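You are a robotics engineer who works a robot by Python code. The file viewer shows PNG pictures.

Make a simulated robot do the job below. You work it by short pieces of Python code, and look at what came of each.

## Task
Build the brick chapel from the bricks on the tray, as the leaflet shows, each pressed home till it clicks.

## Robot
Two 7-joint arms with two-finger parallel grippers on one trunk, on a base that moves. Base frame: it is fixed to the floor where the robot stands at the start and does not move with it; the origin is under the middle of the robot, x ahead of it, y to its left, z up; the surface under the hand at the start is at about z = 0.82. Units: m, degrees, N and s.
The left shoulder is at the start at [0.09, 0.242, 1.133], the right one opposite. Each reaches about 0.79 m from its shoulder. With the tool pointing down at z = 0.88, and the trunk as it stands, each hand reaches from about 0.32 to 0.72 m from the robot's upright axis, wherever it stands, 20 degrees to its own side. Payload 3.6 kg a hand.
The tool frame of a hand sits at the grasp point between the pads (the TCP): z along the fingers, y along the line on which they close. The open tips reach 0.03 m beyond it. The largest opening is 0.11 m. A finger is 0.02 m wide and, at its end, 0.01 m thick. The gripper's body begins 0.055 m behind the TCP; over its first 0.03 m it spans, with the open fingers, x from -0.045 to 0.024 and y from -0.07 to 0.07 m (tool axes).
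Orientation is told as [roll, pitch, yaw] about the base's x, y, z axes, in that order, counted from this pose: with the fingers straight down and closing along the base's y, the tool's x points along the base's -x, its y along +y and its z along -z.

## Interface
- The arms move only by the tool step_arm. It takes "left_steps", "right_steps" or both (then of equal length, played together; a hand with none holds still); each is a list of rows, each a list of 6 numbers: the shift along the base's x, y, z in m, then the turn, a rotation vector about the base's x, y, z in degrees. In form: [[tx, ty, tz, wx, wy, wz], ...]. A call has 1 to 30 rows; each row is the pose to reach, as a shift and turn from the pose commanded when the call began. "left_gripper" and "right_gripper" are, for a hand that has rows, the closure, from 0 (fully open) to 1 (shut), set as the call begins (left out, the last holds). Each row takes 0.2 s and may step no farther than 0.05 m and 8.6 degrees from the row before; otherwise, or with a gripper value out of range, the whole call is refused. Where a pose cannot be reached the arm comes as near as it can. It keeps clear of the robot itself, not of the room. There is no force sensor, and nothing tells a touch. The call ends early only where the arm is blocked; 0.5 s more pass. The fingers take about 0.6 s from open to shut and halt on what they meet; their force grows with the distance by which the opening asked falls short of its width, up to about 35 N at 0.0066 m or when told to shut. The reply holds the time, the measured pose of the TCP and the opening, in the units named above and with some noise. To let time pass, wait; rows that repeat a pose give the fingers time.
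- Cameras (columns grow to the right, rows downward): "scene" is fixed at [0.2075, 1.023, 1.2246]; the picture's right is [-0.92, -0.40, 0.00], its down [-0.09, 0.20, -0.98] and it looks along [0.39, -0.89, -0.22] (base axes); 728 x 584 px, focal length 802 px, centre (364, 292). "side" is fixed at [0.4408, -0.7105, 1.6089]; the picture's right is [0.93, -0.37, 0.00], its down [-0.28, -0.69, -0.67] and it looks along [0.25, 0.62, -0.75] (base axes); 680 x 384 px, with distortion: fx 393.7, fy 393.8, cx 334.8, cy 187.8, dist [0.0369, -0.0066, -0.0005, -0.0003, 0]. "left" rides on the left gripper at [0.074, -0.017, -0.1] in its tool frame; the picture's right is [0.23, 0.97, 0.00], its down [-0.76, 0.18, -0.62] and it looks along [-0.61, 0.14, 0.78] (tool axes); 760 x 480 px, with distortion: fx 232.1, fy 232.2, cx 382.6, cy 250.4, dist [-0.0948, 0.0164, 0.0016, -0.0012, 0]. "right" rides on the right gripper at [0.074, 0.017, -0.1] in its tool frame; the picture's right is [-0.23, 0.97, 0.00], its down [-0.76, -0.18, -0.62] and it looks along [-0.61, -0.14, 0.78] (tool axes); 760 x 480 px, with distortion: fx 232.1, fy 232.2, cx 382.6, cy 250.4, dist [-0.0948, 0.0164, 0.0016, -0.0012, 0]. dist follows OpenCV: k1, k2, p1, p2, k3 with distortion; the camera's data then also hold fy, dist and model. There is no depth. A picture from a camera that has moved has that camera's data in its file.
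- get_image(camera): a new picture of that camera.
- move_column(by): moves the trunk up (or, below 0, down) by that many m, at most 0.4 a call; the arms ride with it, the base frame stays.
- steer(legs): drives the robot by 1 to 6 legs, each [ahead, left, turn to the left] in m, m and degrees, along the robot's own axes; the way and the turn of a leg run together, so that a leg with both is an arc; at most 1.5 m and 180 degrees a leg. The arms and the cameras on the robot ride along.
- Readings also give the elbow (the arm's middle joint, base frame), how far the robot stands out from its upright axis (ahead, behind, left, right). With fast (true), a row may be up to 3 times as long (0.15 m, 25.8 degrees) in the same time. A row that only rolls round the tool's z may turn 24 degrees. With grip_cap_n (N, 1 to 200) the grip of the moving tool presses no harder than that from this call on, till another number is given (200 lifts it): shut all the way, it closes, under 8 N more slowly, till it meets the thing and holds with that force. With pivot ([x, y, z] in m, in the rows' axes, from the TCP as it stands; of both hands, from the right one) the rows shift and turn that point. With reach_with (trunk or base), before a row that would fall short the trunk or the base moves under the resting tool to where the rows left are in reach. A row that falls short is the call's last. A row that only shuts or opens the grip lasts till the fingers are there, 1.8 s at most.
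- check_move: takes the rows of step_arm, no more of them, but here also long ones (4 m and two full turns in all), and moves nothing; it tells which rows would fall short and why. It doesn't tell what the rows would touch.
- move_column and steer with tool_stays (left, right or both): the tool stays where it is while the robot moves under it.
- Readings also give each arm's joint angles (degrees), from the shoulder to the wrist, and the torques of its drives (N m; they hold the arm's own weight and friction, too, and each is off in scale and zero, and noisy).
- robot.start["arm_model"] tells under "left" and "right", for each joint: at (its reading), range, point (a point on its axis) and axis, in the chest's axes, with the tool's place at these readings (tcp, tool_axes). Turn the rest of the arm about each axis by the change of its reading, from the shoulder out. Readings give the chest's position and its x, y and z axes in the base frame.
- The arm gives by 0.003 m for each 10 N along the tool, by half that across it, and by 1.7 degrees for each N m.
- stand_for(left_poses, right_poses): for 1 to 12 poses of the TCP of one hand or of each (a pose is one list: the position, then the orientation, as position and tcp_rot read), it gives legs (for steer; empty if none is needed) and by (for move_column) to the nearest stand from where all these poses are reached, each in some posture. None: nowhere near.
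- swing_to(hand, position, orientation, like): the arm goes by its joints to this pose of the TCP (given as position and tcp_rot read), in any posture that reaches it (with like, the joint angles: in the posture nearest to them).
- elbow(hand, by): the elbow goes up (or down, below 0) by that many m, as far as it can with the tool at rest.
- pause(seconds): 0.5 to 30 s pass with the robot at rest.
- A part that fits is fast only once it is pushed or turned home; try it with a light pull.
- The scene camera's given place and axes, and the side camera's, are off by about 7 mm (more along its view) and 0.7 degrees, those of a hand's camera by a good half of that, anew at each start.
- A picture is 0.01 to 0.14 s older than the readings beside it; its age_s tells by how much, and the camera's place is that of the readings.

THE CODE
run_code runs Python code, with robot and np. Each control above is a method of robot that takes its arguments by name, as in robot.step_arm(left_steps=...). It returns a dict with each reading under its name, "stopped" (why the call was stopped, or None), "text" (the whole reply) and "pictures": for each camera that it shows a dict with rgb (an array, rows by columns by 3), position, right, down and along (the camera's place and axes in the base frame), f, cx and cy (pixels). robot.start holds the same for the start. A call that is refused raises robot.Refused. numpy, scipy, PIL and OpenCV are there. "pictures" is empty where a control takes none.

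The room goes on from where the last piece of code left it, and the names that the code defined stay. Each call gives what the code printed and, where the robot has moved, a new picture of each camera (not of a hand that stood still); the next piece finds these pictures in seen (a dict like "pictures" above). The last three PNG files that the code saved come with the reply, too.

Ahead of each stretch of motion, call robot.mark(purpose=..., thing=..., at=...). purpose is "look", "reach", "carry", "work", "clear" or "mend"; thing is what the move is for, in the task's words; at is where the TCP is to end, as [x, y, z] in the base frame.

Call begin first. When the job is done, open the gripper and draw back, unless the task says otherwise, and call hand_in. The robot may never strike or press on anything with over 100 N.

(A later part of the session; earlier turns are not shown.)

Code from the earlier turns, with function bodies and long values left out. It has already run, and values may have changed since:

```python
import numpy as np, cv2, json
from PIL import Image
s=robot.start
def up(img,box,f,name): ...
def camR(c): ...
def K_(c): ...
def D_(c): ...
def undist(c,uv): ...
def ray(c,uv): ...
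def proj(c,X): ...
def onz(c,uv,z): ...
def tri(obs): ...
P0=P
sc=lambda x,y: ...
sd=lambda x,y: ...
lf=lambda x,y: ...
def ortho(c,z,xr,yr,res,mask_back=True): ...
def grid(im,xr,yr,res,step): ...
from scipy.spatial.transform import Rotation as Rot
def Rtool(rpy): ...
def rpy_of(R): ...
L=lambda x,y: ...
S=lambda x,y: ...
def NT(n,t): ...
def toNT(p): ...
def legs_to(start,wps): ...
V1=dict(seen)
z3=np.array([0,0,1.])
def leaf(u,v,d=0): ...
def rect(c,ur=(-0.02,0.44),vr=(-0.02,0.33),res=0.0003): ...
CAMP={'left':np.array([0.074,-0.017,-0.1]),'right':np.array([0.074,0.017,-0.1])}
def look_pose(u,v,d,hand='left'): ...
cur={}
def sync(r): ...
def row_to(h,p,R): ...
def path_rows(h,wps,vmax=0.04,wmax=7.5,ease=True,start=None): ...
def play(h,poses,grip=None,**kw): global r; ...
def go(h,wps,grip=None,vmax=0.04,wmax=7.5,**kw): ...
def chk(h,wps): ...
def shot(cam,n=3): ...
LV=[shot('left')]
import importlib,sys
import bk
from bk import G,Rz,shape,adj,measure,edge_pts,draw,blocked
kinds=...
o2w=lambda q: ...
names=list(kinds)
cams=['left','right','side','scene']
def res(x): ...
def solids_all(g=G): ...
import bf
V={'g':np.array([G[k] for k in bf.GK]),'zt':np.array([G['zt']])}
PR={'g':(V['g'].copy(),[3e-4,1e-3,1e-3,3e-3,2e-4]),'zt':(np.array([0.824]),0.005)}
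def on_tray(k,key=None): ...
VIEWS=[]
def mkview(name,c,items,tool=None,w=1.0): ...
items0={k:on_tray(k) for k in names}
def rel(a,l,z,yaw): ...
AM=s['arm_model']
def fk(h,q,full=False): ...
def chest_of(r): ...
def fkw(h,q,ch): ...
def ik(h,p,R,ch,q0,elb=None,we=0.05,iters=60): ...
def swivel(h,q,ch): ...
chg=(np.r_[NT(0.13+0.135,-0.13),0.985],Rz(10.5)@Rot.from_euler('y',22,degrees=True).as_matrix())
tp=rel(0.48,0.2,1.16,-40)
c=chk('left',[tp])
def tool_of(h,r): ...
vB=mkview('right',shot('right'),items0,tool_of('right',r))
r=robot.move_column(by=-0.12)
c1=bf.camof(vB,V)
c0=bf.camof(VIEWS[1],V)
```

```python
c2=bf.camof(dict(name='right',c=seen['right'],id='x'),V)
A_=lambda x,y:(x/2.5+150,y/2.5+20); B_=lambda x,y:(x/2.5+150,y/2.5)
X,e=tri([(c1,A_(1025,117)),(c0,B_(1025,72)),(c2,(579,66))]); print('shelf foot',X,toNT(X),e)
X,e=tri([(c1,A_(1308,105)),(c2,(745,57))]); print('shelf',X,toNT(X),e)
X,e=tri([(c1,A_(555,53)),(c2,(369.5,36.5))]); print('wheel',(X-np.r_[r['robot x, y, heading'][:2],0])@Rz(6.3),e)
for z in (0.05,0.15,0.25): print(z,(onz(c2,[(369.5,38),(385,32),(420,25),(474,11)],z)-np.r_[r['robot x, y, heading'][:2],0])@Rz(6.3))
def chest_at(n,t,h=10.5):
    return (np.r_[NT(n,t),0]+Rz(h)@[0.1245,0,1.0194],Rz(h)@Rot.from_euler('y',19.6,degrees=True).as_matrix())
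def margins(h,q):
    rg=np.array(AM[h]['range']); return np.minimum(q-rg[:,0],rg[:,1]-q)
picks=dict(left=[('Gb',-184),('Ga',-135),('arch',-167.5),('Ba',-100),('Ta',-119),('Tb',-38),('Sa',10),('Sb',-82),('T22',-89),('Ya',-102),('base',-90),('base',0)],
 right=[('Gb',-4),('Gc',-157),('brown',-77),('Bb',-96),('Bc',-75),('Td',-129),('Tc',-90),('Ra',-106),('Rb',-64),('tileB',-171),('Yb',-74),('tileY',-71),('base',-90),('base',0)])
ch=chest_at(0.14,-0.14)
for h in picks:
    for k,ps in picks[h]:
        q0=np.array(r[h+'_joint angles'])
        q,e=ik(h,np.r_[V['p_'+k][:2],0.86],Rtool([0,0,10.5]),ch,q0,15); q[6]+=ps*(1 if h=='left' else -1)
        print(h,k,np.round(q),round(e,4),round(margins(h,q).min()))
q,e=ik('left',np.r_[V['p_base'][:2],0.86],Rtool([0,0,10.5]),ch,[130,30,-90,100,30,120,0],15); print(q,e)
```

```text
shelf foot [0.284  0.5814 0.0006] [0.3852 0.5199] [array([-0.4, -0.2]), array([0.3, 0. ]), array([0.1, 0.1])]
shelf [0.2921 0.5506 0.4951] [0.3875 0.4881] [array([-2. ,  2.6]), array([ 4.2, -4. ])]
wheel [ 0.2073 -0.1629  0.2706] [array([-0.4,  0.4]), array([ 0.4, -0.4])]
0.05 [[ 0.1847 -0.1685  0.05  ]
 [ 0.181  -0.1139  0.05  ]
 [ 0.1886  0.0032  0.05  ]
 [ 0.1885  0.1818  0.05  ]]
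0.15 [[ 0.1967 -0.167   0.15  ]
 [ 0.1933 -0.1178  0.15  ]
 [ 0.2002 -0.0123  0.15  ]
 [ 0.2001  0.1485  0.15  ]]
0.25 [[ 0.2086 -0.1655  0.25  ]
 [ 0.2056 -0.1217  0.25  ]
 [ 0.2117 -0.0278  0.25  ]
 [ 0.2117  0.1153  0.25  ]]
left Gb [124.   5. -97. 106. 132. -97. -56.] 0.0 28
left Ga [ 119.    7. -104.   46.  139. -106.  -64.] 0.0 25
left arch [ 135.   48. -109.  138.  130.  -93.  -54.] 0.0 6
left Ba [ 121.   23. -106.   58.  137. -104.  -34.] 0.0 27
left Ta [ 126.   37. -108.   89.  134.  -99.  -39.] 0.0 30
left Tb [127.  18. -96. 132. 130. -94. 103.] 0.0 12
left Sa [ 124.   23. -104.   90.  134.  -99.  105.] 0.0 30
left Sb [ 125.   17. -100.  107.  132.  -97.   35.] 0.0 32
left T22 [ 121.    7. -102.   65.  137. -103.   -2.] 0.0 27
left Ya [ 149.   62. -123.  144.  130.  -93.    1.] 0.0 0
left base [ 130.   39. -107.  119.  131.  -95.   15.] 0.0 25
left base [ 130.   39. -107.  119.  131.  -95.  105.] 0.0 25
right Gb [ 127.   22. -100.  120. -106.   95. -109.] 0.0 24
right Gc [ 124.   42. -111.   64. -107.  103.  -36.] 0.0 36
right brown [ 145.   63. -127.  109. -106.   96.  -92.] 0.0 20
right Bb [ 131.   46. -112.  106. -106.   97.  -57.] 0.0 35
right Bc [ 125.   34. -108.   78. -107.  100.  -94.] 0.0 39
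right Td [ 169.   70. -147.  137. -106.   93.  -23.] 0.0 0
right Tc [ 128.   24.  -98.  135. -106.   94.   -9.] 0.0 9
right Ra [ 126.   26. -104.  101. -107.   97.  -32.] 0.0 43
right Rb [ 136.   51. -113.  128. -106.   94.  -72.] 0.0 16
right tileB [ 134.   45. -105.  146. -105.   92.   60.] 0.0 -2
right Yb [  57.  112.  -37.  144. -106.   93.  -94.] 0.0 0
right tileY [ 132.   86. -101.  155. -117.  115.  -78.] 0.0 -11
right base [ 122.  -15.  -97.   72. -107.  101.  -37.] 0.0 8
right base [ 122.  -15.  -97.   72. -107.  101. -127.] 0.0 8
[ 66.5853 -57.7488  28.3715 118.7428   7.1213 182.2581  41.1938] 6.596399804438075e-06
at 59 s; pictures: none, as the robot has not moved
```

```python
vC=mkview('left',shot('left'),items0,tool_of('left',r)); vD=mkview('right',shot('right'),items0,tool_of('right',r))
robot.mark(purpose='reach',thing='grey brick',at=[0.56,-0.21,0.96])
r=robot.steer(legs=legs_to(r['robot x, y, heading'],[(*NT(0.12,-0.14),10.5)])); sync(r); print(r['text']); print(toNT(r['robot x, y, heading']))
vE=mkview('left',shot('left'),items0,tool_of('left',r)); vF=mkview('right',shot('right'),items0,tool_of('right',r))
def allfree(views): return ['g','zt']+['cam_'+c for c in cams]+['int_'+c for c in cams]+['p_'+k for k in names]+[v['id'] for v in views if v['id'] in V]
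o=bf.fit(VIEWS,V,allfree(VIEWS),PR,(4,3,2,1.2,1.0)); print(o['n'],o['mad'])
def rep(o,keys):
    for k in keys:
        f=1000 if k in('g','zt') or k.startswith(('cam','v')) else 1
        print(k,np.round(V[k]*f,4 if f==1 else 2),'+-',np.round(o['sd'][k]*f,4 if f==1 else 2) if k in o['sd'] else '')
rep(o,['g','zt','cam_left','cam_right','int_left','int_right','p_base','p_Gb']+[v['id'] for v in VIEWS if v['id'] in V])
Image.fromarray(bf.show(vE,V,(0,0,620,330),2.5)).save('a.png')
Image.fromarray(bf.show(vF,V,(150,0,760,330),2.5)).save('b.png')
```

```text
t: 62.7
left_position: [0.6111, 0.1791, 1.0149]
left_tcp_rot: [-2.4, 2.2, -29.0]
left_opening: 0.11
left_joint angles: [147.2, 41.5, -104.5, 100.7, 163.2, -120.3, 58.8]
left_joint torques: [9.09, -2.77, 3.43, -3.67, 0.14, 0.35, -0.02]
left_elbow: [0.4043, 0.369, 1.1608]
right_position: [0.5472, -0.2121, 0.9615]
right_tcp_rot: [0.0, 0.0, 10.8]
right_opening: 0.11
right_joint angles: [129.4, 47.9, -78.0, 135.4, -103.4, 122.1, -131.0]
right_joint torques: [10.1, -1.43, 5.75, -1.98, 0.11, 0.05, -0.11]
right_elbow: [0.5791, -0.4958, 1.0943]
trunk travel left (down, up): [-0.132, 0.631]
robot x, y, heading: [0.145, -0.114, 10.7]
stands out: [0.576, 0.308, 0.499, 0.521]
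chest position: [0.2654, -0.0908, 1.0177]
chest axes: [[0.9251, 0.176, -0.3364], [-0.187, 0.9824, -0.0002], [0.3304, 0.0631, 0.9417]]
[ 0.1218 -0.1385]
4872 0.1797427727754589
g [16.01 18.93  5.9   7.08  0.27] +- [0.03 0.08 0.09 0.22 0.07]
zt [823.61] +- [1.53]
cam_left [ 1.91  0.62 -5.31 -0.84  0.14 -5.66] +- [0.82 1.14 1.3  1.54 1.14 1.39]
cam_right [ 2.48 -0.95  4.64 -4.2  -2.85  5.2 ] +- [0.97 1.25 1.3  1.65 1.26 1.29]
int_left [-0.4404 -0.5953 -0.0007] +- [0.3215 0.3605 0.0009]
int_right [ 0.0933  0.0895 -0.0001] +- [0.3455 0.4077 0.0009]
p_base [  0.6143   0.1245 -80.0867] +- [0.0007 0.0008 0.1107]
p_Gb [  0.5961  -0.0759 -83.7507] +- [0.0008 0.0008 0.3393]
v0 [-0.01  0.01 -0.09  0.84 -0.34 -1.48] +- [0.15 0.15 0.15 0.81 0.76 0.71]
v1 [-0.02 -0.07  0.01  1.4  -0.25 -0.53] +- [0.14 0.14 0.14 0.67 0.66 0.69]
v4 [ 0.01 -0.01 -0.01  0.26  0.25  1.03] +- [0.15 0.15 0.15 0.68 0.69 0.84]
v5 [-0.01 -0.03 -0.    0.6  -0.33 -0.4 ] +- [0.15 0.15 0.15 0.67 0.67 0.73]
v6 [-0.01  0.09 -0.02 -1.76 -0.5   0.2 ] +- [0.14 0.14 0.15 0.75 0.77 0.91]
v7 [-0.01  0.12 -0.04 -1.98 -0.31  0.5 ] +- [0.15 0.14 0.15 0.77 0.84 0.89]
v8 [ 0.01 -0.08  0.1   0.62  0.6  -0.08] +- [0.14 0.14 0.14 0.73 0.7  0.69]
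v9 [ 0.05 -0.02  0.05 -0.26  0.73  0.73] +- [0.14 0.14 0.14 0.76 0.73 0.66]
at 63 s; pictures: scene, right, left, side, a.png, b.png
```

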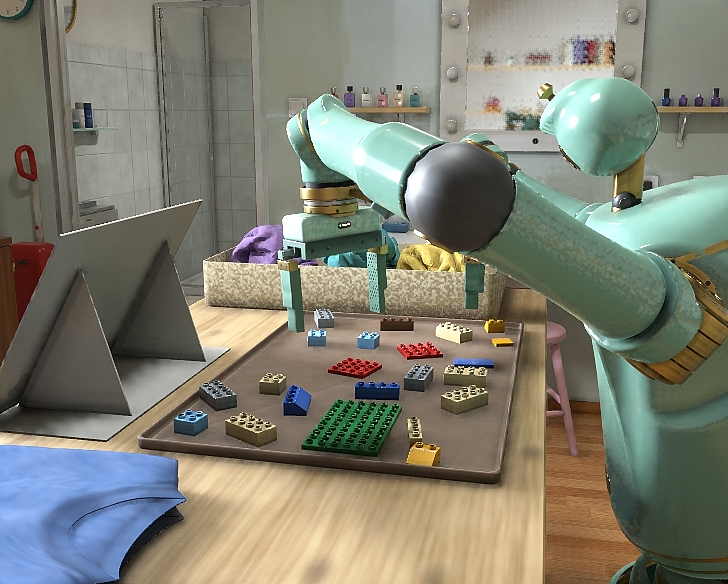

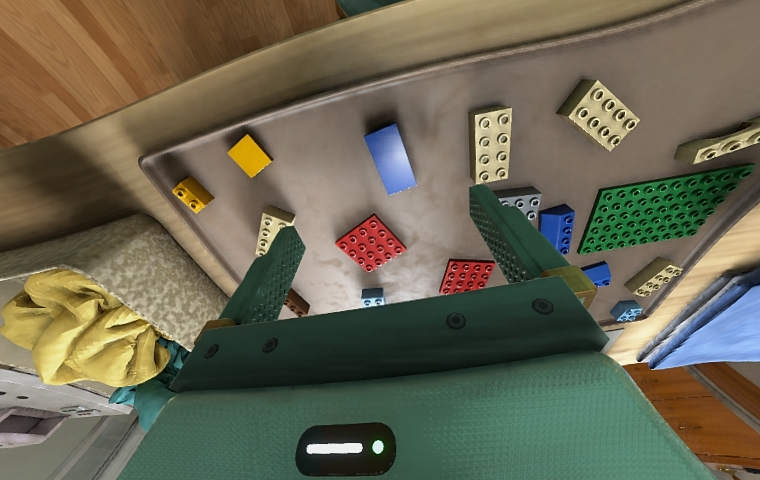

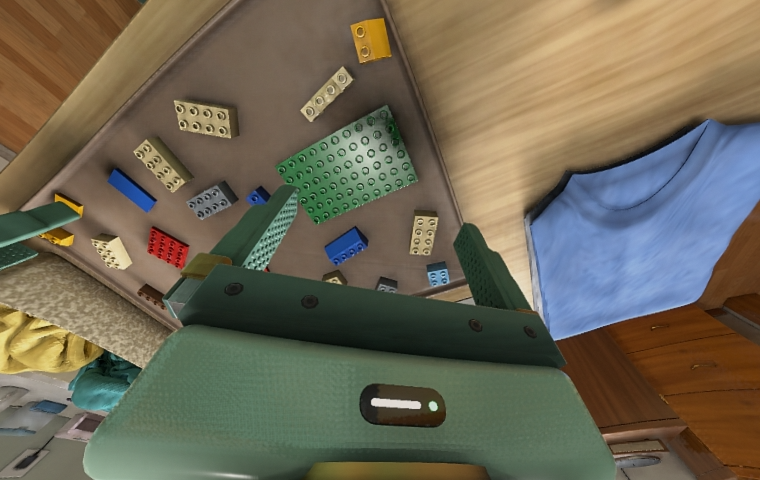

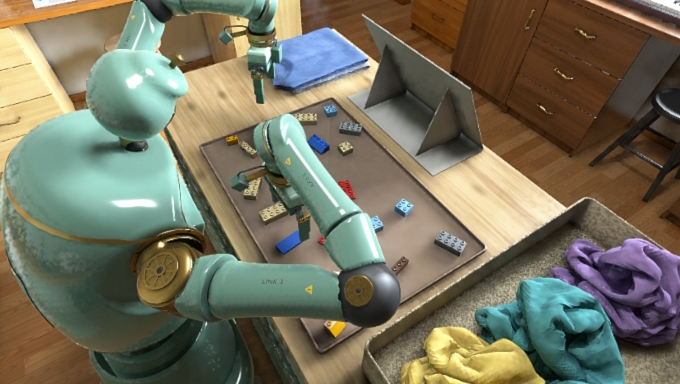

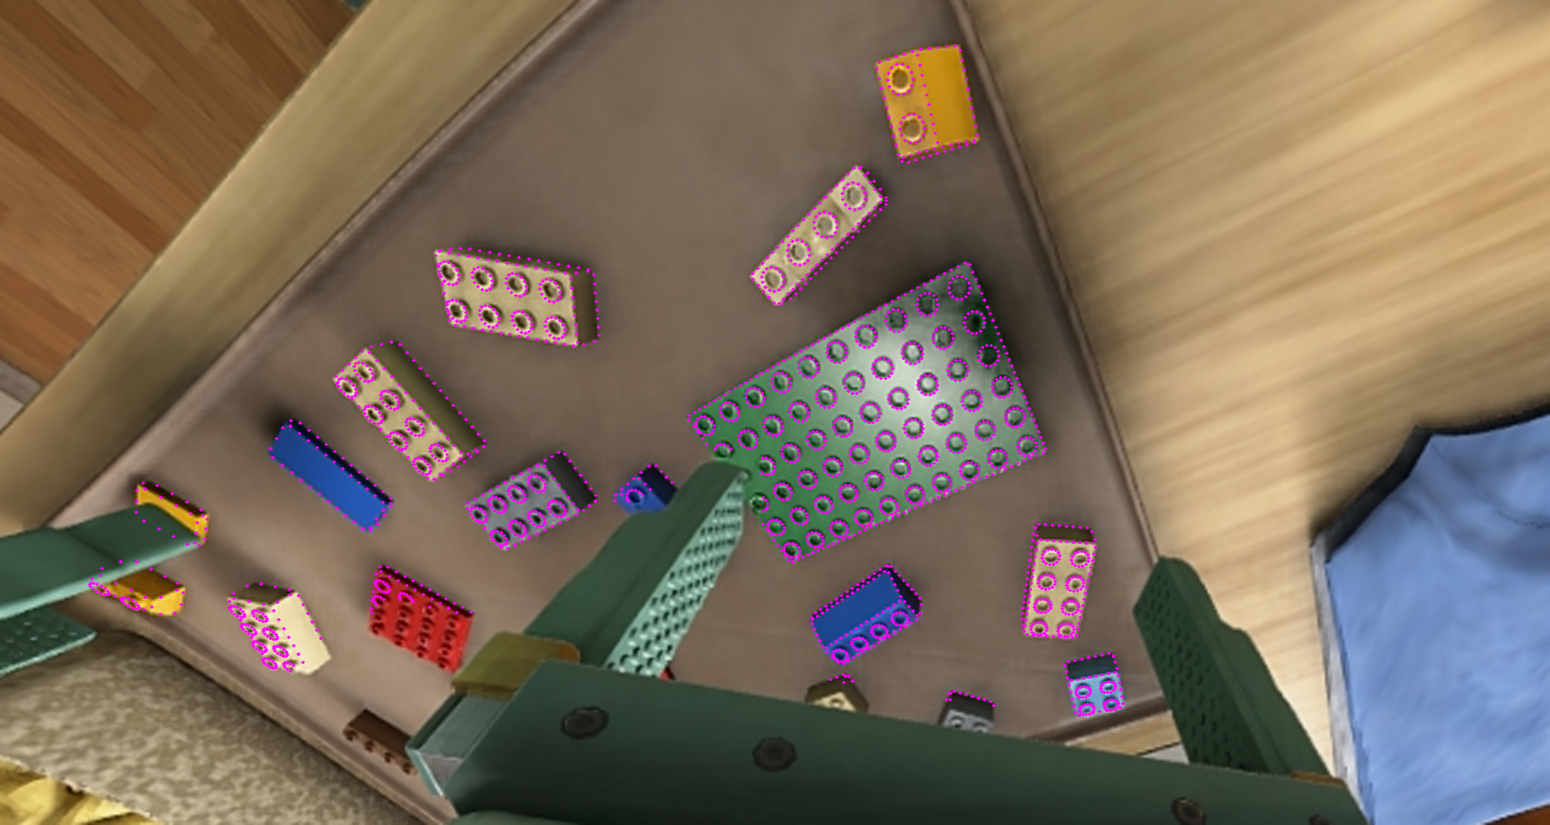

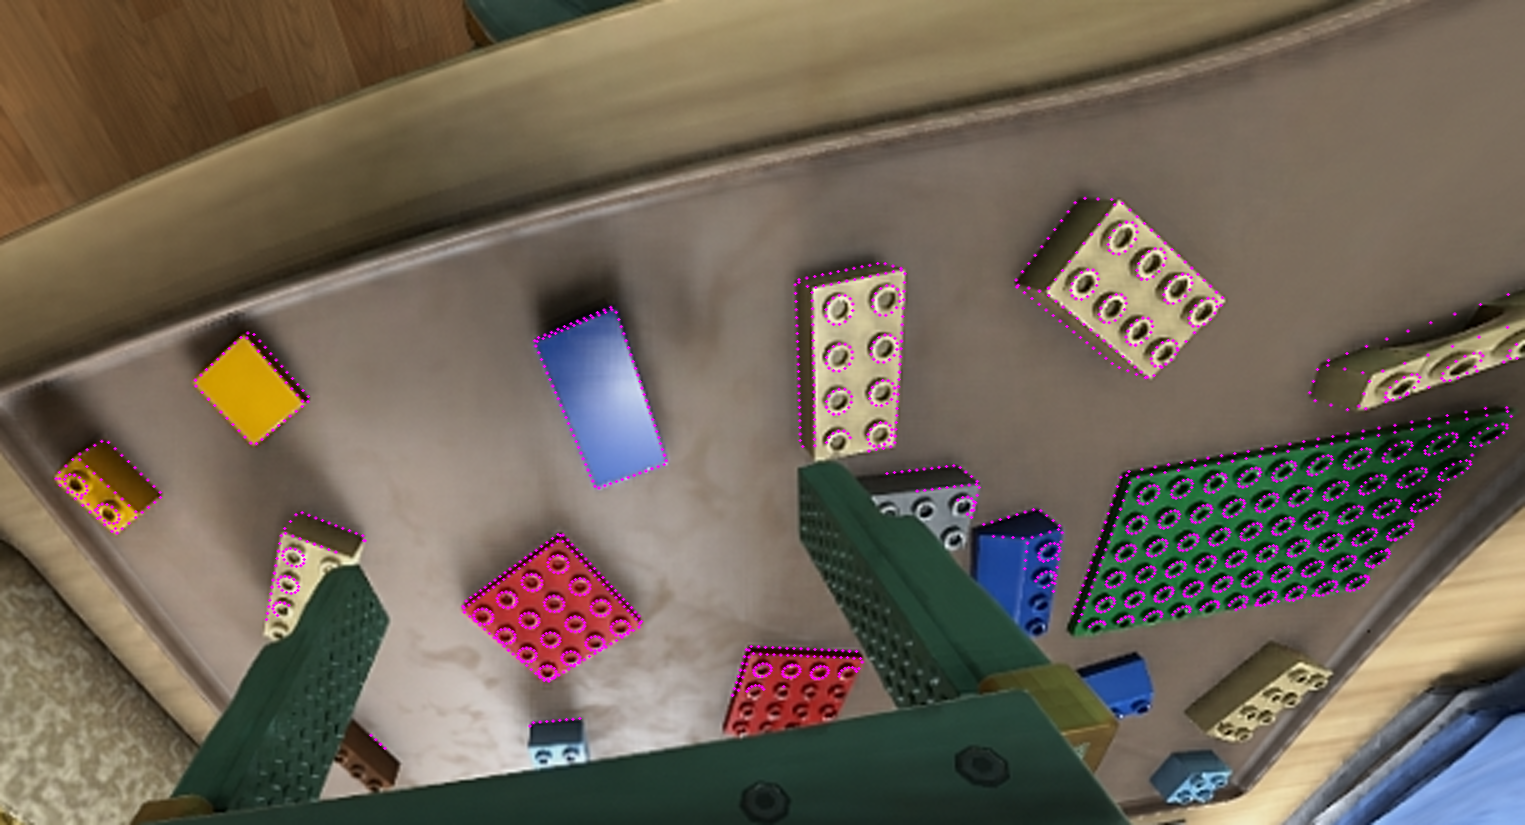

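```python
g1=[robot.get_image(camera='left') for i in range(6)]
print(g1[0].keys())
print(np.std([g['pictures']['left']['position'] for g in g1],0),np.std([g['pictures']['left']['right'] for g in g1],0))
MOUNT={}
for h in('left','right'):
    Ms=[];ps=[]
    for vw in VIEWS:
        if vw['name']==h:
            p,R,_=vw['tool']; Ms.append(camR(vw['c'])@R); ps.append((vw['c']['position']-p)@R)
    M=np.mean(Ms,0); U,_,Vt=np.linalg.svd(M); MOUNT[h]=(np.mean(ps,0),U@Vt); print(h,MOUNT[h],np.std(ps,0),np.std(Ms,0).max())
def rectpoly(c,yaw,a,b): return np.array([c[:2]+Rz(yaw)[:2,:2]@[sx*a,sy*b] for sx,sy in((1,1),(-1,1),(-1,-1),(1,-1))])
def polydist(A,B):
    def d(P,Q):
        best=1e9
        for i in range(len(Q)):
            a,b=Q[i],Q[(i+1)%len(Q)]; t=np.clip((P-a)@(b-a)/((b-a)@(b-a)),0,1); best=min(best,np.linalg.norm(P-a-t[:,None]*(b-a),axis=1).min())
        return best
    if cv2.intersectConvexConvex((A*1000).astype('f'),(B*1000).astype('f'))[0]>0: return -1
    return min(d(A,B),d(B,A))
tray=set(names)
def snap_yaw(k,psi):
    y=V['p_'+k][2]; a=psi+10.5; return a+((y-a+45)%90-45)
def width_of(k,yaw):
    along=abs(np.sin(np.radians(yaw-V['p_'+k][2])))>0.7
    return kinds[k][1 if along else 2]*0.016
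def clearance(k,psi,extra=0.014,xoff=0):
    yaw=snap_yaw(k,psi); w=width_of(k,yaw); out=[]
    for sgn in(-1,1):
        c=np.r_[V['p_'+k][:2],0]+Rz(yaw)@[-xoff,sgn*((w+extra)/2+0.0055),0]; F=rectpoly(c,yaw,0.01,0.0055)
        out.append(min((round(polydist(F,rectpoly(V['p_'+j],V['p_'+j][2],kinds[j][1]*0.008,kinds[j][2]*0.008)),4),j) for j in tray if j!=k))
    return round(yaw-10.5,1),w,out
for h in picks:
    for k,ps in picks[h]:
        if k!='base': print(h,k,clearance(k,ps))
```

```text
dict_keys(['stopped', 'text', 'taken', 'pictures'])
[0. 0. 0.] [0. 0. 0.]
left (array([ 0.073 , -0.0178, -0.0993]), array([[ 0.2276,  0.9737, -0.0012],
       [-0.762 ,  0.1774, -0.6228],
       [-0.6062,  0.1427,  0.7824]])) [0.0003 0.0005 0.0006] 0.002532154031292214
right (array([ 0.0741,  0.0177, -0.1004]), array([[-0.2279,  0.9737, -0.0001],
       [-0.7625, -0.1786, -0.6219],
       [-0.6055, -0.1416,  0.7831]])) [0.0005 0.0007 0.001 ] 0.0012544738081660368
left Gb (np.float64(-184.3), 0.064, [(np.float64(0.0068), 'Sb'), (np.float64(0.0246), 'Tc')])
left Ga (np.float64(-135.2), 0.064, [(np.float64(0.0487), 'Ba'), (np.float64(0.0667), 'T22')])
left arch (np.float64(-167.6), 0.064, [(-1, 'Ya'), (np.float64(0.0153), 'base')])
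left Ba (np.float64(-99.8), 0.032, [(np.float64(0.015), 'Ta'), (np.float64(0.0622), 'Ga')])
left Ta (np.float64(-119.1), 0.064, [(np.float64(0.0258), 'base'), (np.float64(0.018), 'Ba')])
left Tb (np.float64(-38.1), 0.064, [(np.float64(0.0402), 'Tc'), (np.float64(0.0451), 'base')])
left Sa (np.float64(10.4), 0.064, [(np.float64(0.0219), 'T22'), (np.float64(0.0298), 'base')])
left Sb (np.float64(-82.2), 0.064, [(np.float64(0.0162), 'Gb'), (np.float64(0.0317), 'base')])
left T22 (np.float64(-89.5), 0.032, [(np.float64(0.0184), 'Sa'), (np.float64(0.0403), 'Ga')])
left Ya (np.float64(-102.2), 0.032, [(np.float64(0.0429), 'arch'), (np.float64(0.0163), 'arch')])
right Gb (np.float64(-4.3), 0.064, [(np.float64(0.0246), 'Tc'), (np.float64(0.0068), 'Sb')])
right Gc (np.float64(-157.4), 0.064, [(np.float64(0.0736), 'Bc'), (np.float64(0.1313), 'brown')])
right brown (np.float64(-76.7), 0.064, [(np.float64(0.0408), 'Td'), (np.float64(0.0705), 'Gc')])
right Bb (np.float64(-95.8), 0.032, [(np.float64(0.0192), 'Rb'), (np.float64(0.0403), 'Bc')])
right Bc (np.float64(-75.3), 0.032, [(np.float64(0.0414), 'Bb'), (np.float64(0.0959), 'Bb')])
right Td (np.float64(-129.2), 0.064, [(np.float64(0.0278), 'tileY'), (np.float64(0.0377), 'brown')])
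right Tc (np.float64(-89.9), 0.064, [(np.float64(0.0612), 'Tb'), (np.float64(0.0011), 'Gb')])
right Ra (np.float64(-106.6), 0.064, [(np.float64(0.0467), 'Gb'), (np.float64(0.1013), 'Bb')])
right Rb (np.float64(-64.5), 0.064, [(np.float64(0.048), 'Td'), (np.float64(0.0356), 'Bb')])
right tileB (np.float64(-171.6), 0.032, [(np.float64(0.042), 'Tc'), (np.float64(0.039), 'Rb')])
right Yb (np.float64(-73.4), 0.032, [(np.float64(0.0656), 'tileY'), (np.float64(0.0487), 'Td')])
right tileY (np.float64(-71.6), 0.032, [(np.float64(0.0639), 'Yb'), (np.float64(0.0225), 'Td')])
at 63 s; pictures: none, as the robot has not moved
```

```python
dat={'left':[],'right':[]}
for vw in VIEWS:
    if vw['tool'] is not None: dat[vw['name']].append((vw['c'],vw['tool'][0],vw['tool'][1]))
dat['left']+=[(V1['left'],np.array([1.3057,0.2012,1.1628]),Rtool([0,0.1,-124])),(LV[4],np.array([1.1366,0.0297,0.9318]),Rtool([0.2,-59.6,-169.5]))]
dat['right']+=[(V1['right'],np.array([1.1544,0.4969,1.0816]),Rtool([0,0,-124]))]
for h in dat:
    for c,p,R in dat[h]:
        Rc=camR(c).T@MOUNT[h][1]
        print(h,'yaw',np.round(rpy_of(R),1),'cam-derived rpy',np.round(rpy_of(Rc),2),'world diff mm',np.round((c['position']-Rc@CAMP[h]-p)*1000,2))
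print(g1[0]['text'],g1[0]['taken'],[g['pictures']['left']['age_s'] for g in g1])
print(r['right_position'],r['right_tcp_rot'])
```

```text
left yaw [ 0.  -0.1  0.2] cam-derived rpy [-0.04 -0.02 -0.03] world diff mm [ 1.35 -0.91 -0.49]
left yaw [ -0.2  -0.2 -33.9] cam-derived rpy [ -0.22  -0.23 -33.75] world diff mm [ 0.2  -1.62 -1.66]
left yaw [ -2.5   2.1 -33.9] cam-derived rpy [ -2.41   2.11 -33.79] world diff mm [ 0.79 -0.25 -0.48]
left yaw [ -2.4   2.2 -29. ] cam-derived rpy [ -2.42   2.15 -29.03] world diff mm [ 0.04 -1.49 -0.14]
left yaw [   0.     0.1 -124. ] cam-derived rpy [  -0.02    0.06 -124.05] world diff mm [-1.62 -0.52  0.12]
left yaw [   0.2  -59.6 -169.5] cam-derived rpy [  -0.02  -59.64 -169.49] world diff mm [-1.33 -0.84  0.3 ]
right yaw [0. 0. 0.] cam-derived rpy [ 0.03 -0.1   0.05] world diff mm [-0.6   1.52  1.03]
right yaw [0.  0.1 6. ] cam-derived rpy [0.05 0.06 5.99] world diff mm [0.36 1.5  0.31]
right yaw [0. 0. 6.] cam-derived rpy [-0.03  0.01  5.99] world diff mm [ 0.15  0.06 -1.11]
right yaw [ 0.   0.  10.8] cam-derived rpy [-0.06  0.13 10.77] world diff mm [-0.53 -0.22  1.35]
right yaw [   0.    0. -124.] cam-derived rpy [  -0.      0.08 -123.96] world diff mm [-0.96 -0.05  0.71]
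taken  [0.02, 0.02, 0.02, 0.02, 0.02, 0.02]
[0.5472, -0.2121, 0.9615] [0.0, 0.0, 10.8]
at 63 s; pictures: none, as the robot has not moved
```

```python
import copy
V2=copy.deepcopy(V); PR2=dict(PR)
for vw in VIEWS:
    if vw['id'] in V: PR2[vw['id']]=(np.zeros(6),[0.001]*3+[np.radians(0.2)]*3)
o=bf.fit(VIEWS,V2,allfree(VIEWS),PR2,(1.2,1.0)); print(o['n'],o['mad'])
for vw in VIEWS:
    if vw['id'] in V: print(vw['name'],np.round(V2[vw['id']]*1000,2),np.round(o['sd'][vw['id']]*1000,2),sum(len(m['r']) for m in vw['meas'].values()))
V2=copy.deepcopy(V)
for vw in VIEWS:
    if vw['id'] in V: PR2[vw['id']]=(np.zeros(6),[0.00001]*3+[np.radians(0.002)]*3)
o=bf.fit(VIEWS,V2,allfree(VIEWS),PR2,(1.2,1.0)); print(o['n'],o['mad'])
for k in ('cam_left','cam_right','int_left','int_right','zt','g'): print(k,V2[k])
```

```text
4877 0.17208076213171336
left [ 0.05 -0.02 -0.72  2.09  0.76 -2.64] [0.79 0.79 0.69 2.06 1.93 1.77] 753
right [-0.13 -0.1   0.57  0.97 -0.37 -0.21] [0.72 0.77 0.64 2.13 2.01 1.75] 360
left [-0.04  0.16  0.03 -0.27  0.43  1.15] [0.84 0.85 0.74 2.13 2.09 1.92] 373
right [ 0.12 -0.11  0.22  0.12 -1.07 -0.2 ] [0.78 0.83 0.69 2.22 2.07 1.77] 227
left [ 0.06  0.28 -0.41 -2.93 -1.36  0.02] [0.79 0.81 0.74 2.43 2.39 2.11] 225
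right [-0.14  0.5  -0.36 -2.08 -0.71  1.77] [0.85 0.84 0.82 2.61 2.51 1.93] 40
left [-0.03 -0.38  0.27  0.21  0.41 -1.96] [0.69 0.71 0.65 2.05 1.85 1.74] 667
right [ 0.26 -0.42  0.28 -0.92  0.77  1.13] [0.69 0.72 0.66 2.08 1.92 1.71] 689
4878 0.22259375053682284
cam_left [ 0.0018  0.     -0.0068  0.0031 -0.0004 -0.0037]
cam_right [ 0.0021 -0.0017  0.0024 -0.0029 -0.0035  0.007 ]
int_left [-0.3215 -1.2882 -0.0019]
int_right [ 0.5208  0.5147 -0.0007]
zt [0.8239]
g [0.0161 0.019  0.0059 0.0072 0.0003]
at 63 s; pictures: none, as the robot has not moved
```

```python
t=open('bf.py').read()
t=t.replace("""                cols=np.array(cols)
                A[np.ix_(cols,cols)]+=J.T@(J*w[:,None]); b[cols]-=J.T@(w*rr)""","""                cols=np.array(cols); uc,inv=np.unique(cols,return_inverse=True)
                if len(uc)<len(cols): J=J@np.eye(len(uc))[inv]; cols=uc
                A[np.ix_(cols,cols)]+=J.T@(J*w[:,None]); b[cols]-=J.T@(w*rr)""")
open('bf.py','w').write(t); importlib.reload(bf)
VSD=[0.0006]*3+[np.radians(0.1)]*3
for vw in VIEWS:
    if vw['id'] in V: PR[vw['id']]=(np.zeros(6),VSD)
def orth(M): U,_,Vt=np.linalg.svd(M); return U@Vt
for h,sg in(('left',1),('right',-1)):
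    MOUNT[h]=(np.array([0.0737,-sg*0.0175,-0.1]),orth(np.array([[sg*0.2277,0.9737,0],[-0.7622,sg*0.178,-0.6224],[-0.6058,sg*0.142,0.7827]])))
def tool_from(h,c):
    R=camR(c).T@MOUNT[h][1]; return c['position']-R@MOUNT[h][0],R
def tool_true(vw,V): return tool_from(vw['name'],adj(vw['c'],V[vw['id']]))
ITEMS=dict(items0)
def newview(h,w=None):
    c=shot(h,3); p,R=tool_from(h,c)
    vw=mkview(h,c,dict(ITEMS),(p,R,w if w is not None else r[h+'_opening'])); PR[vw['id']]=(np.zeros(6),VSD)
    vw['cmd']=cur[h]; vw['read']=tool_of(h,r)
    return vw
def go2(L=None,Rr=None,gl=None,gr=None,vmax=0.04,wmax=7.5,**kw):
    global r
    a=path_rows('left',L,vmax,wmax) if L and not isinstance(L,dict) else (L['rows'] if L else None)
    b=path_rows('right',Rr,vmax,wmax) if Rr and not isinstance(Rr,dict) else (Rr['rows'] if Rr else None)
    n=max(len(a),len(b)); a=a+[a[-1]]*(n-len(a)); b=b+[b[-1]]*(n-len(b))
    for i in range(0,n,30):
        ar=dict(left_steps=[[float(v) for v in row_to('left',*q)] for q in a[i:i+30]],right_steps=[[float(v) for v in row_to('right',*q)] for q in b[i:i+30]])
        if gl is not None: ar['left_gripper']=float(gl)
        if gr is not None: ar['right_gripper']=float(gr)
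        r=robot.step_arm(**ar,**kw); cur['left']=a[i:i+30][-1]; cur['right']=b[i:i+30][-1]
        if r['stopped']: print('STOPPED',r['stopped'],r['text']); sync(r); return r
    return r
clo=lambda w:float(np.clip(1-w/0.11,0,1))
def grasp_pose(k,psi,tip=0.007,xoff=0.0,dz=0.0):
    yaw=snap_yaw(k,psi); R=Rtool([0,0,yaw])
    return np.r_[V['p_'+k][:2],V['zt'][0]+tip+0.03+dz]+R@[xoff,0,0],R
def yawpath(h,p,yaw_to,n=4):
    # straight path with the yaw unwound the given way (degrees, absolute, no wrap)
    p0,Ra=cur[h]; y0=rpy_of(Ra)[2]; y0=(y0+250)%360-250
    return [(p0+(np.array(p)-p0)*f,Rtool([0,0,y0+(yaw_to-y0)*f])) for f in np.linspace(0,1,n+1)[1:]]
def fl(p): return [round(float(x),4) for x in p]
def state(h): print(h,'pos',r[h+'_position'],'rot',r[h+'_tcp_rot'],'open',r[h+'_opening'],'q',r[h+'_joint angles'],'elbow',r[h+'_elbow'],'err mm',np.round((np.array(r[h+'_position'])-cur[h][0])*1000,1),'t',r['t'])
def slot(x,y,z,psi):
    b=V['p_base']; yaw=b[2]+180
    return np.r_[b[:2],V['zt'][0]]+Rz(yaw)@[x,y,z],Rtool([0,0,yaw-90+psi])
pl=grasp_pose('Gb',-4,dz=0.045); pr_=grasp_pose('Gc',-157,dz=0.06)
print(chk('left',[pl,grasp_pose('Gb',-4),slot(0,0,0.08,0),slot(0,-0.016,0.043,0),grasp_pose('Ga',45,dz=0.04),grasp_pose('Ga',45)]))
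wr=yawpath('right',pr_[0],rpy_of(pr_[1])[2])
print(chk('right',wr+[grasp_pose('Gc',-157),slot(0.048,0,0.09,-90),slot(0.048,0,0.04,-90)]))
```

```text
Traceback (most recent call last):
  File "code26", line 7, in <module>
    open('bf.py','w').write(t); importlib.reload(bf)
                                ~~~~~~~~~~~~~~~~^^^^
ImportError: module bf not in sys.modules
at 63 s; pictures: none, as the robot has not moved
```

```python
def loadmods():
    global bk,bf
    import sys,importlib
    if '.' not in sys.path: sys.path.insert(0,'.')
    for m in('bk','bf'): sys.modules.pop(m,None)
    importlib.invalidate_caches()
    bk=importlib.import_module('bk'); bf=importlib.import_module('bf')
loadmods(); print('return_inverse' in open('bf.py').read())
VSD=[0.0006]*3+[np.radians(0.1)]*3
for vw in VIEWS:
    if vw['id'] in V: PR[vw['id']]=(np.zeros(6),VSD)
def orth(M): U,_,Vt=np.linalg.svd(M); return U@Vt
for h,sg in(('left',1),('right',-1)):
    MOUNT[h]=(np.array([0.0737,-sg*0.0175,-0.1]),orth(np.array([[sg*0.2277,0.9737,0],[-0.7622,sg*0.178,-0.6224],[-0.6058,sg*0.142,0.7827]])))
def tool_from(h,c):
    R=camR(c).T@MOUNT[h][1]; return c['position']-R@MOUNT[h][0],R
def tool_true(vw,V): return tool_from(vw['name'],adj(vw['c'],V[vw['id']]))
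ITEMS=dict(items0)
def newview(h,w=None):
    c=shot(h,3); p,R=tool_from(h,c)
    vw=mkview(h,c,dict(ITEMS),(p,R,w if w is not None else r[h+'_opening'])); PR[vw['id']]=(np.zeros(6),VSD)
    vw['cmd']=cur[h]; vw['read']=tool_of(h,r)
    return vw
def go2(L=None,Rr=None,gl=None,gr=None,vmax=0.04,wmax=7.5,**kw):
    global r
    a=path_rows('left',L,vmax,wmax) if not isinstance(L,dict) else L['rows']
    b=path_rows('right',Rr,vmax,wmax) if not isinstance(Rr,dict) else Rr['rows']
    n=max(len(a),len(b)); a=a+[a[-1]]*(n-len(a)); b=b+[b[-1]]*(n-len(b))
    for i in range(0,n,30):
        ar=dict(left_steps=[[float(v) for v in row_to('left',*q)] for q in a[i:i+30]],right_steps=[[float(v) for v in row_to('right',*q)] for q in b[i:i+30]])
        if gl is not None: ar['left_gripper']=float(gl)
        if gr is not None: ar['right_gripper']=float(gr)
        r=robot.step_arm(**ar,**kw); cur['left']=a[i:i+30][-1]; cur['right']=b[i:i+30][-1]
        if r['stopped']: print('STOPPED',r['stopped'],r['text']); sync(r); return r
    return r
clo=lambda w:float(np.clip(1-w/0.11,0,1))
def grasp_pose(k,psi,tip=0.007,xoff=0.0,dz=0.0):
    yaw=snap_yaw(k,psi); R=Rtool([0,0,yaw])
    return np.r_[V['p_'+k][:2],V['zt'][0]+tip+0.03+dz]+R@[xoff,0,0],R
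def yawpath(h,p,yaw_to,n=4):
    p0,Ra=cur[h]; y0=rpy_of(Ra)[2]; y0=(y0+250)%360-250
    return [(p0+(np.array(p)-p0)*f,Rtool([0,0,y0+(yaw_to-y0)*f])) for f in np.linspace(0,1,n+1)[1:]]
def fl(p): return [round(float(x),4) for x in p]
def state(h): print(h,'pos',r[h+'_position'],'rot',r[h+'_tcp_rot'],'open',r[h+'_opening'],'q',r[h+'_joint angles'],'elbow',r[h+'_elbow'],'err mm',np.round((np.array(r[h+'_position'])-cur[h][0])*1000,1),'t',r['t'])
def slot(x,y,z,psi):
    b=V['p_base']; yaw=b[2]+180
    return np.r_[b[:2],V['zt'][0]]+Rz(yaw)@[x,y,z],Rtool([0,0,yaw-90+psi])
pl=grasp_pose('Gb',-4,dz=0.045); pr_=grasp_pose('Gc',-157,dz=0.06)
print(chk('left',[pl,grasp_pose('Gb',-4),slot(0,0,0.08,0),slot(0,-0.016,0.043,0),grasp_pose('Ga',45,dz=0.04),grasp_pose('Ga',45)]))
wr=yawpath('right',pr_[0],rpy_of(pr_[1])[2])
print(chk('right',wr+[grasp_pose('Gc',-157),slot(0.048,0,0.09,-90),slot(0.048,0,0.04,-90)]))
```

```text
True
every row is in reach
right hand would fall short: row 6, 7 (row 6: the arm would meet the other arm; short by 0.094 m and 11.0 degrees; no clear posture reaches the last pose from here; it does with the base 0.1 m ahead and 0.0 to the left; it does with the tool turned by [30.0, 5.0, 0.0] degrees about the base axes; with reach_with the robot looks for a place from which the rows are in reach)
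at 63 s; pictures: scene, side
```

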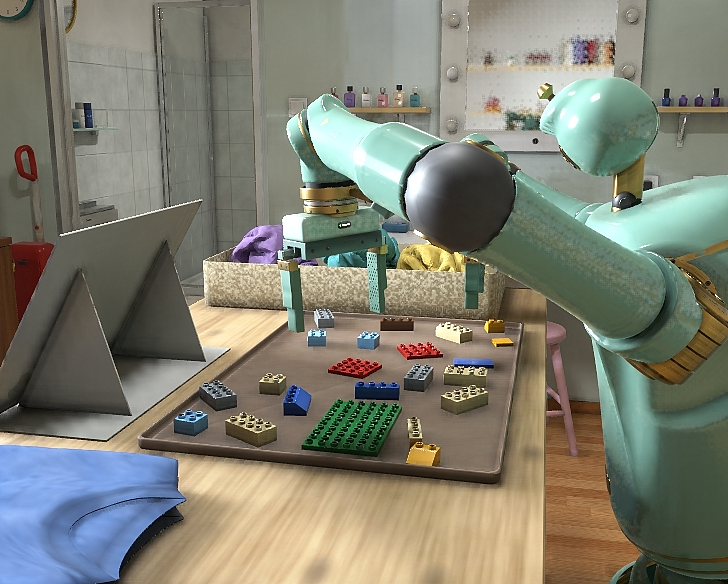

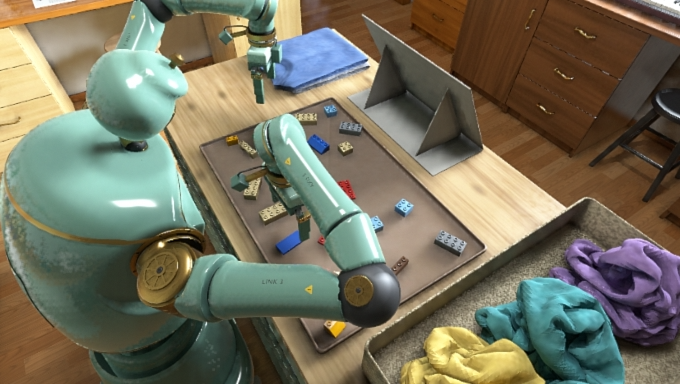

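```python
def both(L,Rr,gl=None,gr=None,vmax=0.04,wmax=8.2):
    na=len(path_rows('left',L,vmax,wmax)); nb=len(path_rows('right',Rr,vmax,wmax))
    def stretch(h,W,n0,n):
        lo,hi=0.05,1.0
        if n0>=n: return path_rows(h,W,vmax,wmax)
        for i in range(20):
            m=(lo+hi)/2
            if len(path_rows(h,W,vmax*m,wmax*m))>n: lo=m
            else: hi=m
        return path_rows(h,W,vmax*hi,wmax*hi)
    n=max(na,nb)
    return go2(dict(rows=stretch('left',L,na,n)),dict(rows=stretch('right',Rr,nb,n)),gl,gr)
robot.mark(purpose='reach',thing='grey 2x4 brick',at=fl(pl[0]))
r=both([pl],wr,clo(0.076),clo(0.08)); state('left'); state('right')
vL=newview('left'); vR=newview('right')
o=bf.fit(VIEWS,V,allfree(VIEWS),PR,(4,2.5,1.5,1.0)); print(o['n'],o['mad'])
rep(o,['g','zt','cam_left','cam_right','int_left','int_right','p_base','p_Gb','p_Gc',vL['id'],vR['id']])
for vw in(vL,vR):
    p,R=tool_true(vw,V); print(np.round((p-vw['cmd'][0])*1000,2),np.round(rpy_of(R)-rpy_of(vw['cmd'][1]),2))
Image.fromarray(bf.show(vL,V,(130,0,760,330),2.5)).save('a.png')
Image.fromarray(bf.show(vR,V,(130,0,760,330),2.5)).save('b.png')
```

```text
left pos [0.5943, -0.0769, 0.9056] rot [-0.1, 0.2, 6.1] open 0.0759 q [143.3, 2.7, -108.4, 100.5, 146.3, -83.4, 105.8] elbow [0.5007, 0.1841, 1.1774] err mm [-1.8 -1.  -0. ] t 68.0
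right pos [0.8859, -0.3437, 0.9211] rot [-0.1, 0.2, -146.8] open 0.0801 q [119.1, 37.0, -88.0, 51.1, -132.8, 125.3, -52.1] elbow [0.6172, -0.4373, 1.0558] err mm [-2.3  0.3  0.5] t 68.0
6007 0.18019974415077597
g [15.97 18.86  5.79  7.09  0.33] +- [0.03 0.07 0.07 0.17 0.06]
zt [823.91] +- [1.58]
cam_left [-0.11  0.4  -5.56 -0.22  0.78 -6.42] +- [0.73 1.12 1.29 1.48 1.18 1.38]
cam_right [ 1.31 -0.82  4.45 -2.51 -1.97  4.69] +- [0.67 1.1  1.26 1.67 1.29 1.32]
int_left [-0.4873 -0.3179  0.    ] +- [0.2605 0.3364 0.0008]
int_right [-0.1524  0.0204  0.0004] +- [0.3211 0.3952 0.0009]
p_base [  0.6129   0.1234 -80.065 ] +- [0.0006 0.0006 0.0974]
p_Gb [  0.595   -0.0765 -83.8804] +- [0.0005 0.0005 0.2461]
p_Gc [  0.8868  -0.3427 -56.6701] +- [0.0006 0.0006 0.3042]
v10 [-1.02  0.17  0.11  1.27 -0.87 -0.62] +- [0.43 0.42 0.43 1.16 0.98 0.9 ]
v11 [-0.04  0.38 -0.22  1.43  0.6   2.38] +- [0.58 0.54 0.52 1.4  1.28 1.21]
[-0.82 -0.2  -0.37] [-0.13  0.12 -0.19]
[-1.21  0.78  0.56] [0.03 0.26 0.11]
at 68 s; pictures: scene, right, left, side, a.png, b.png
```

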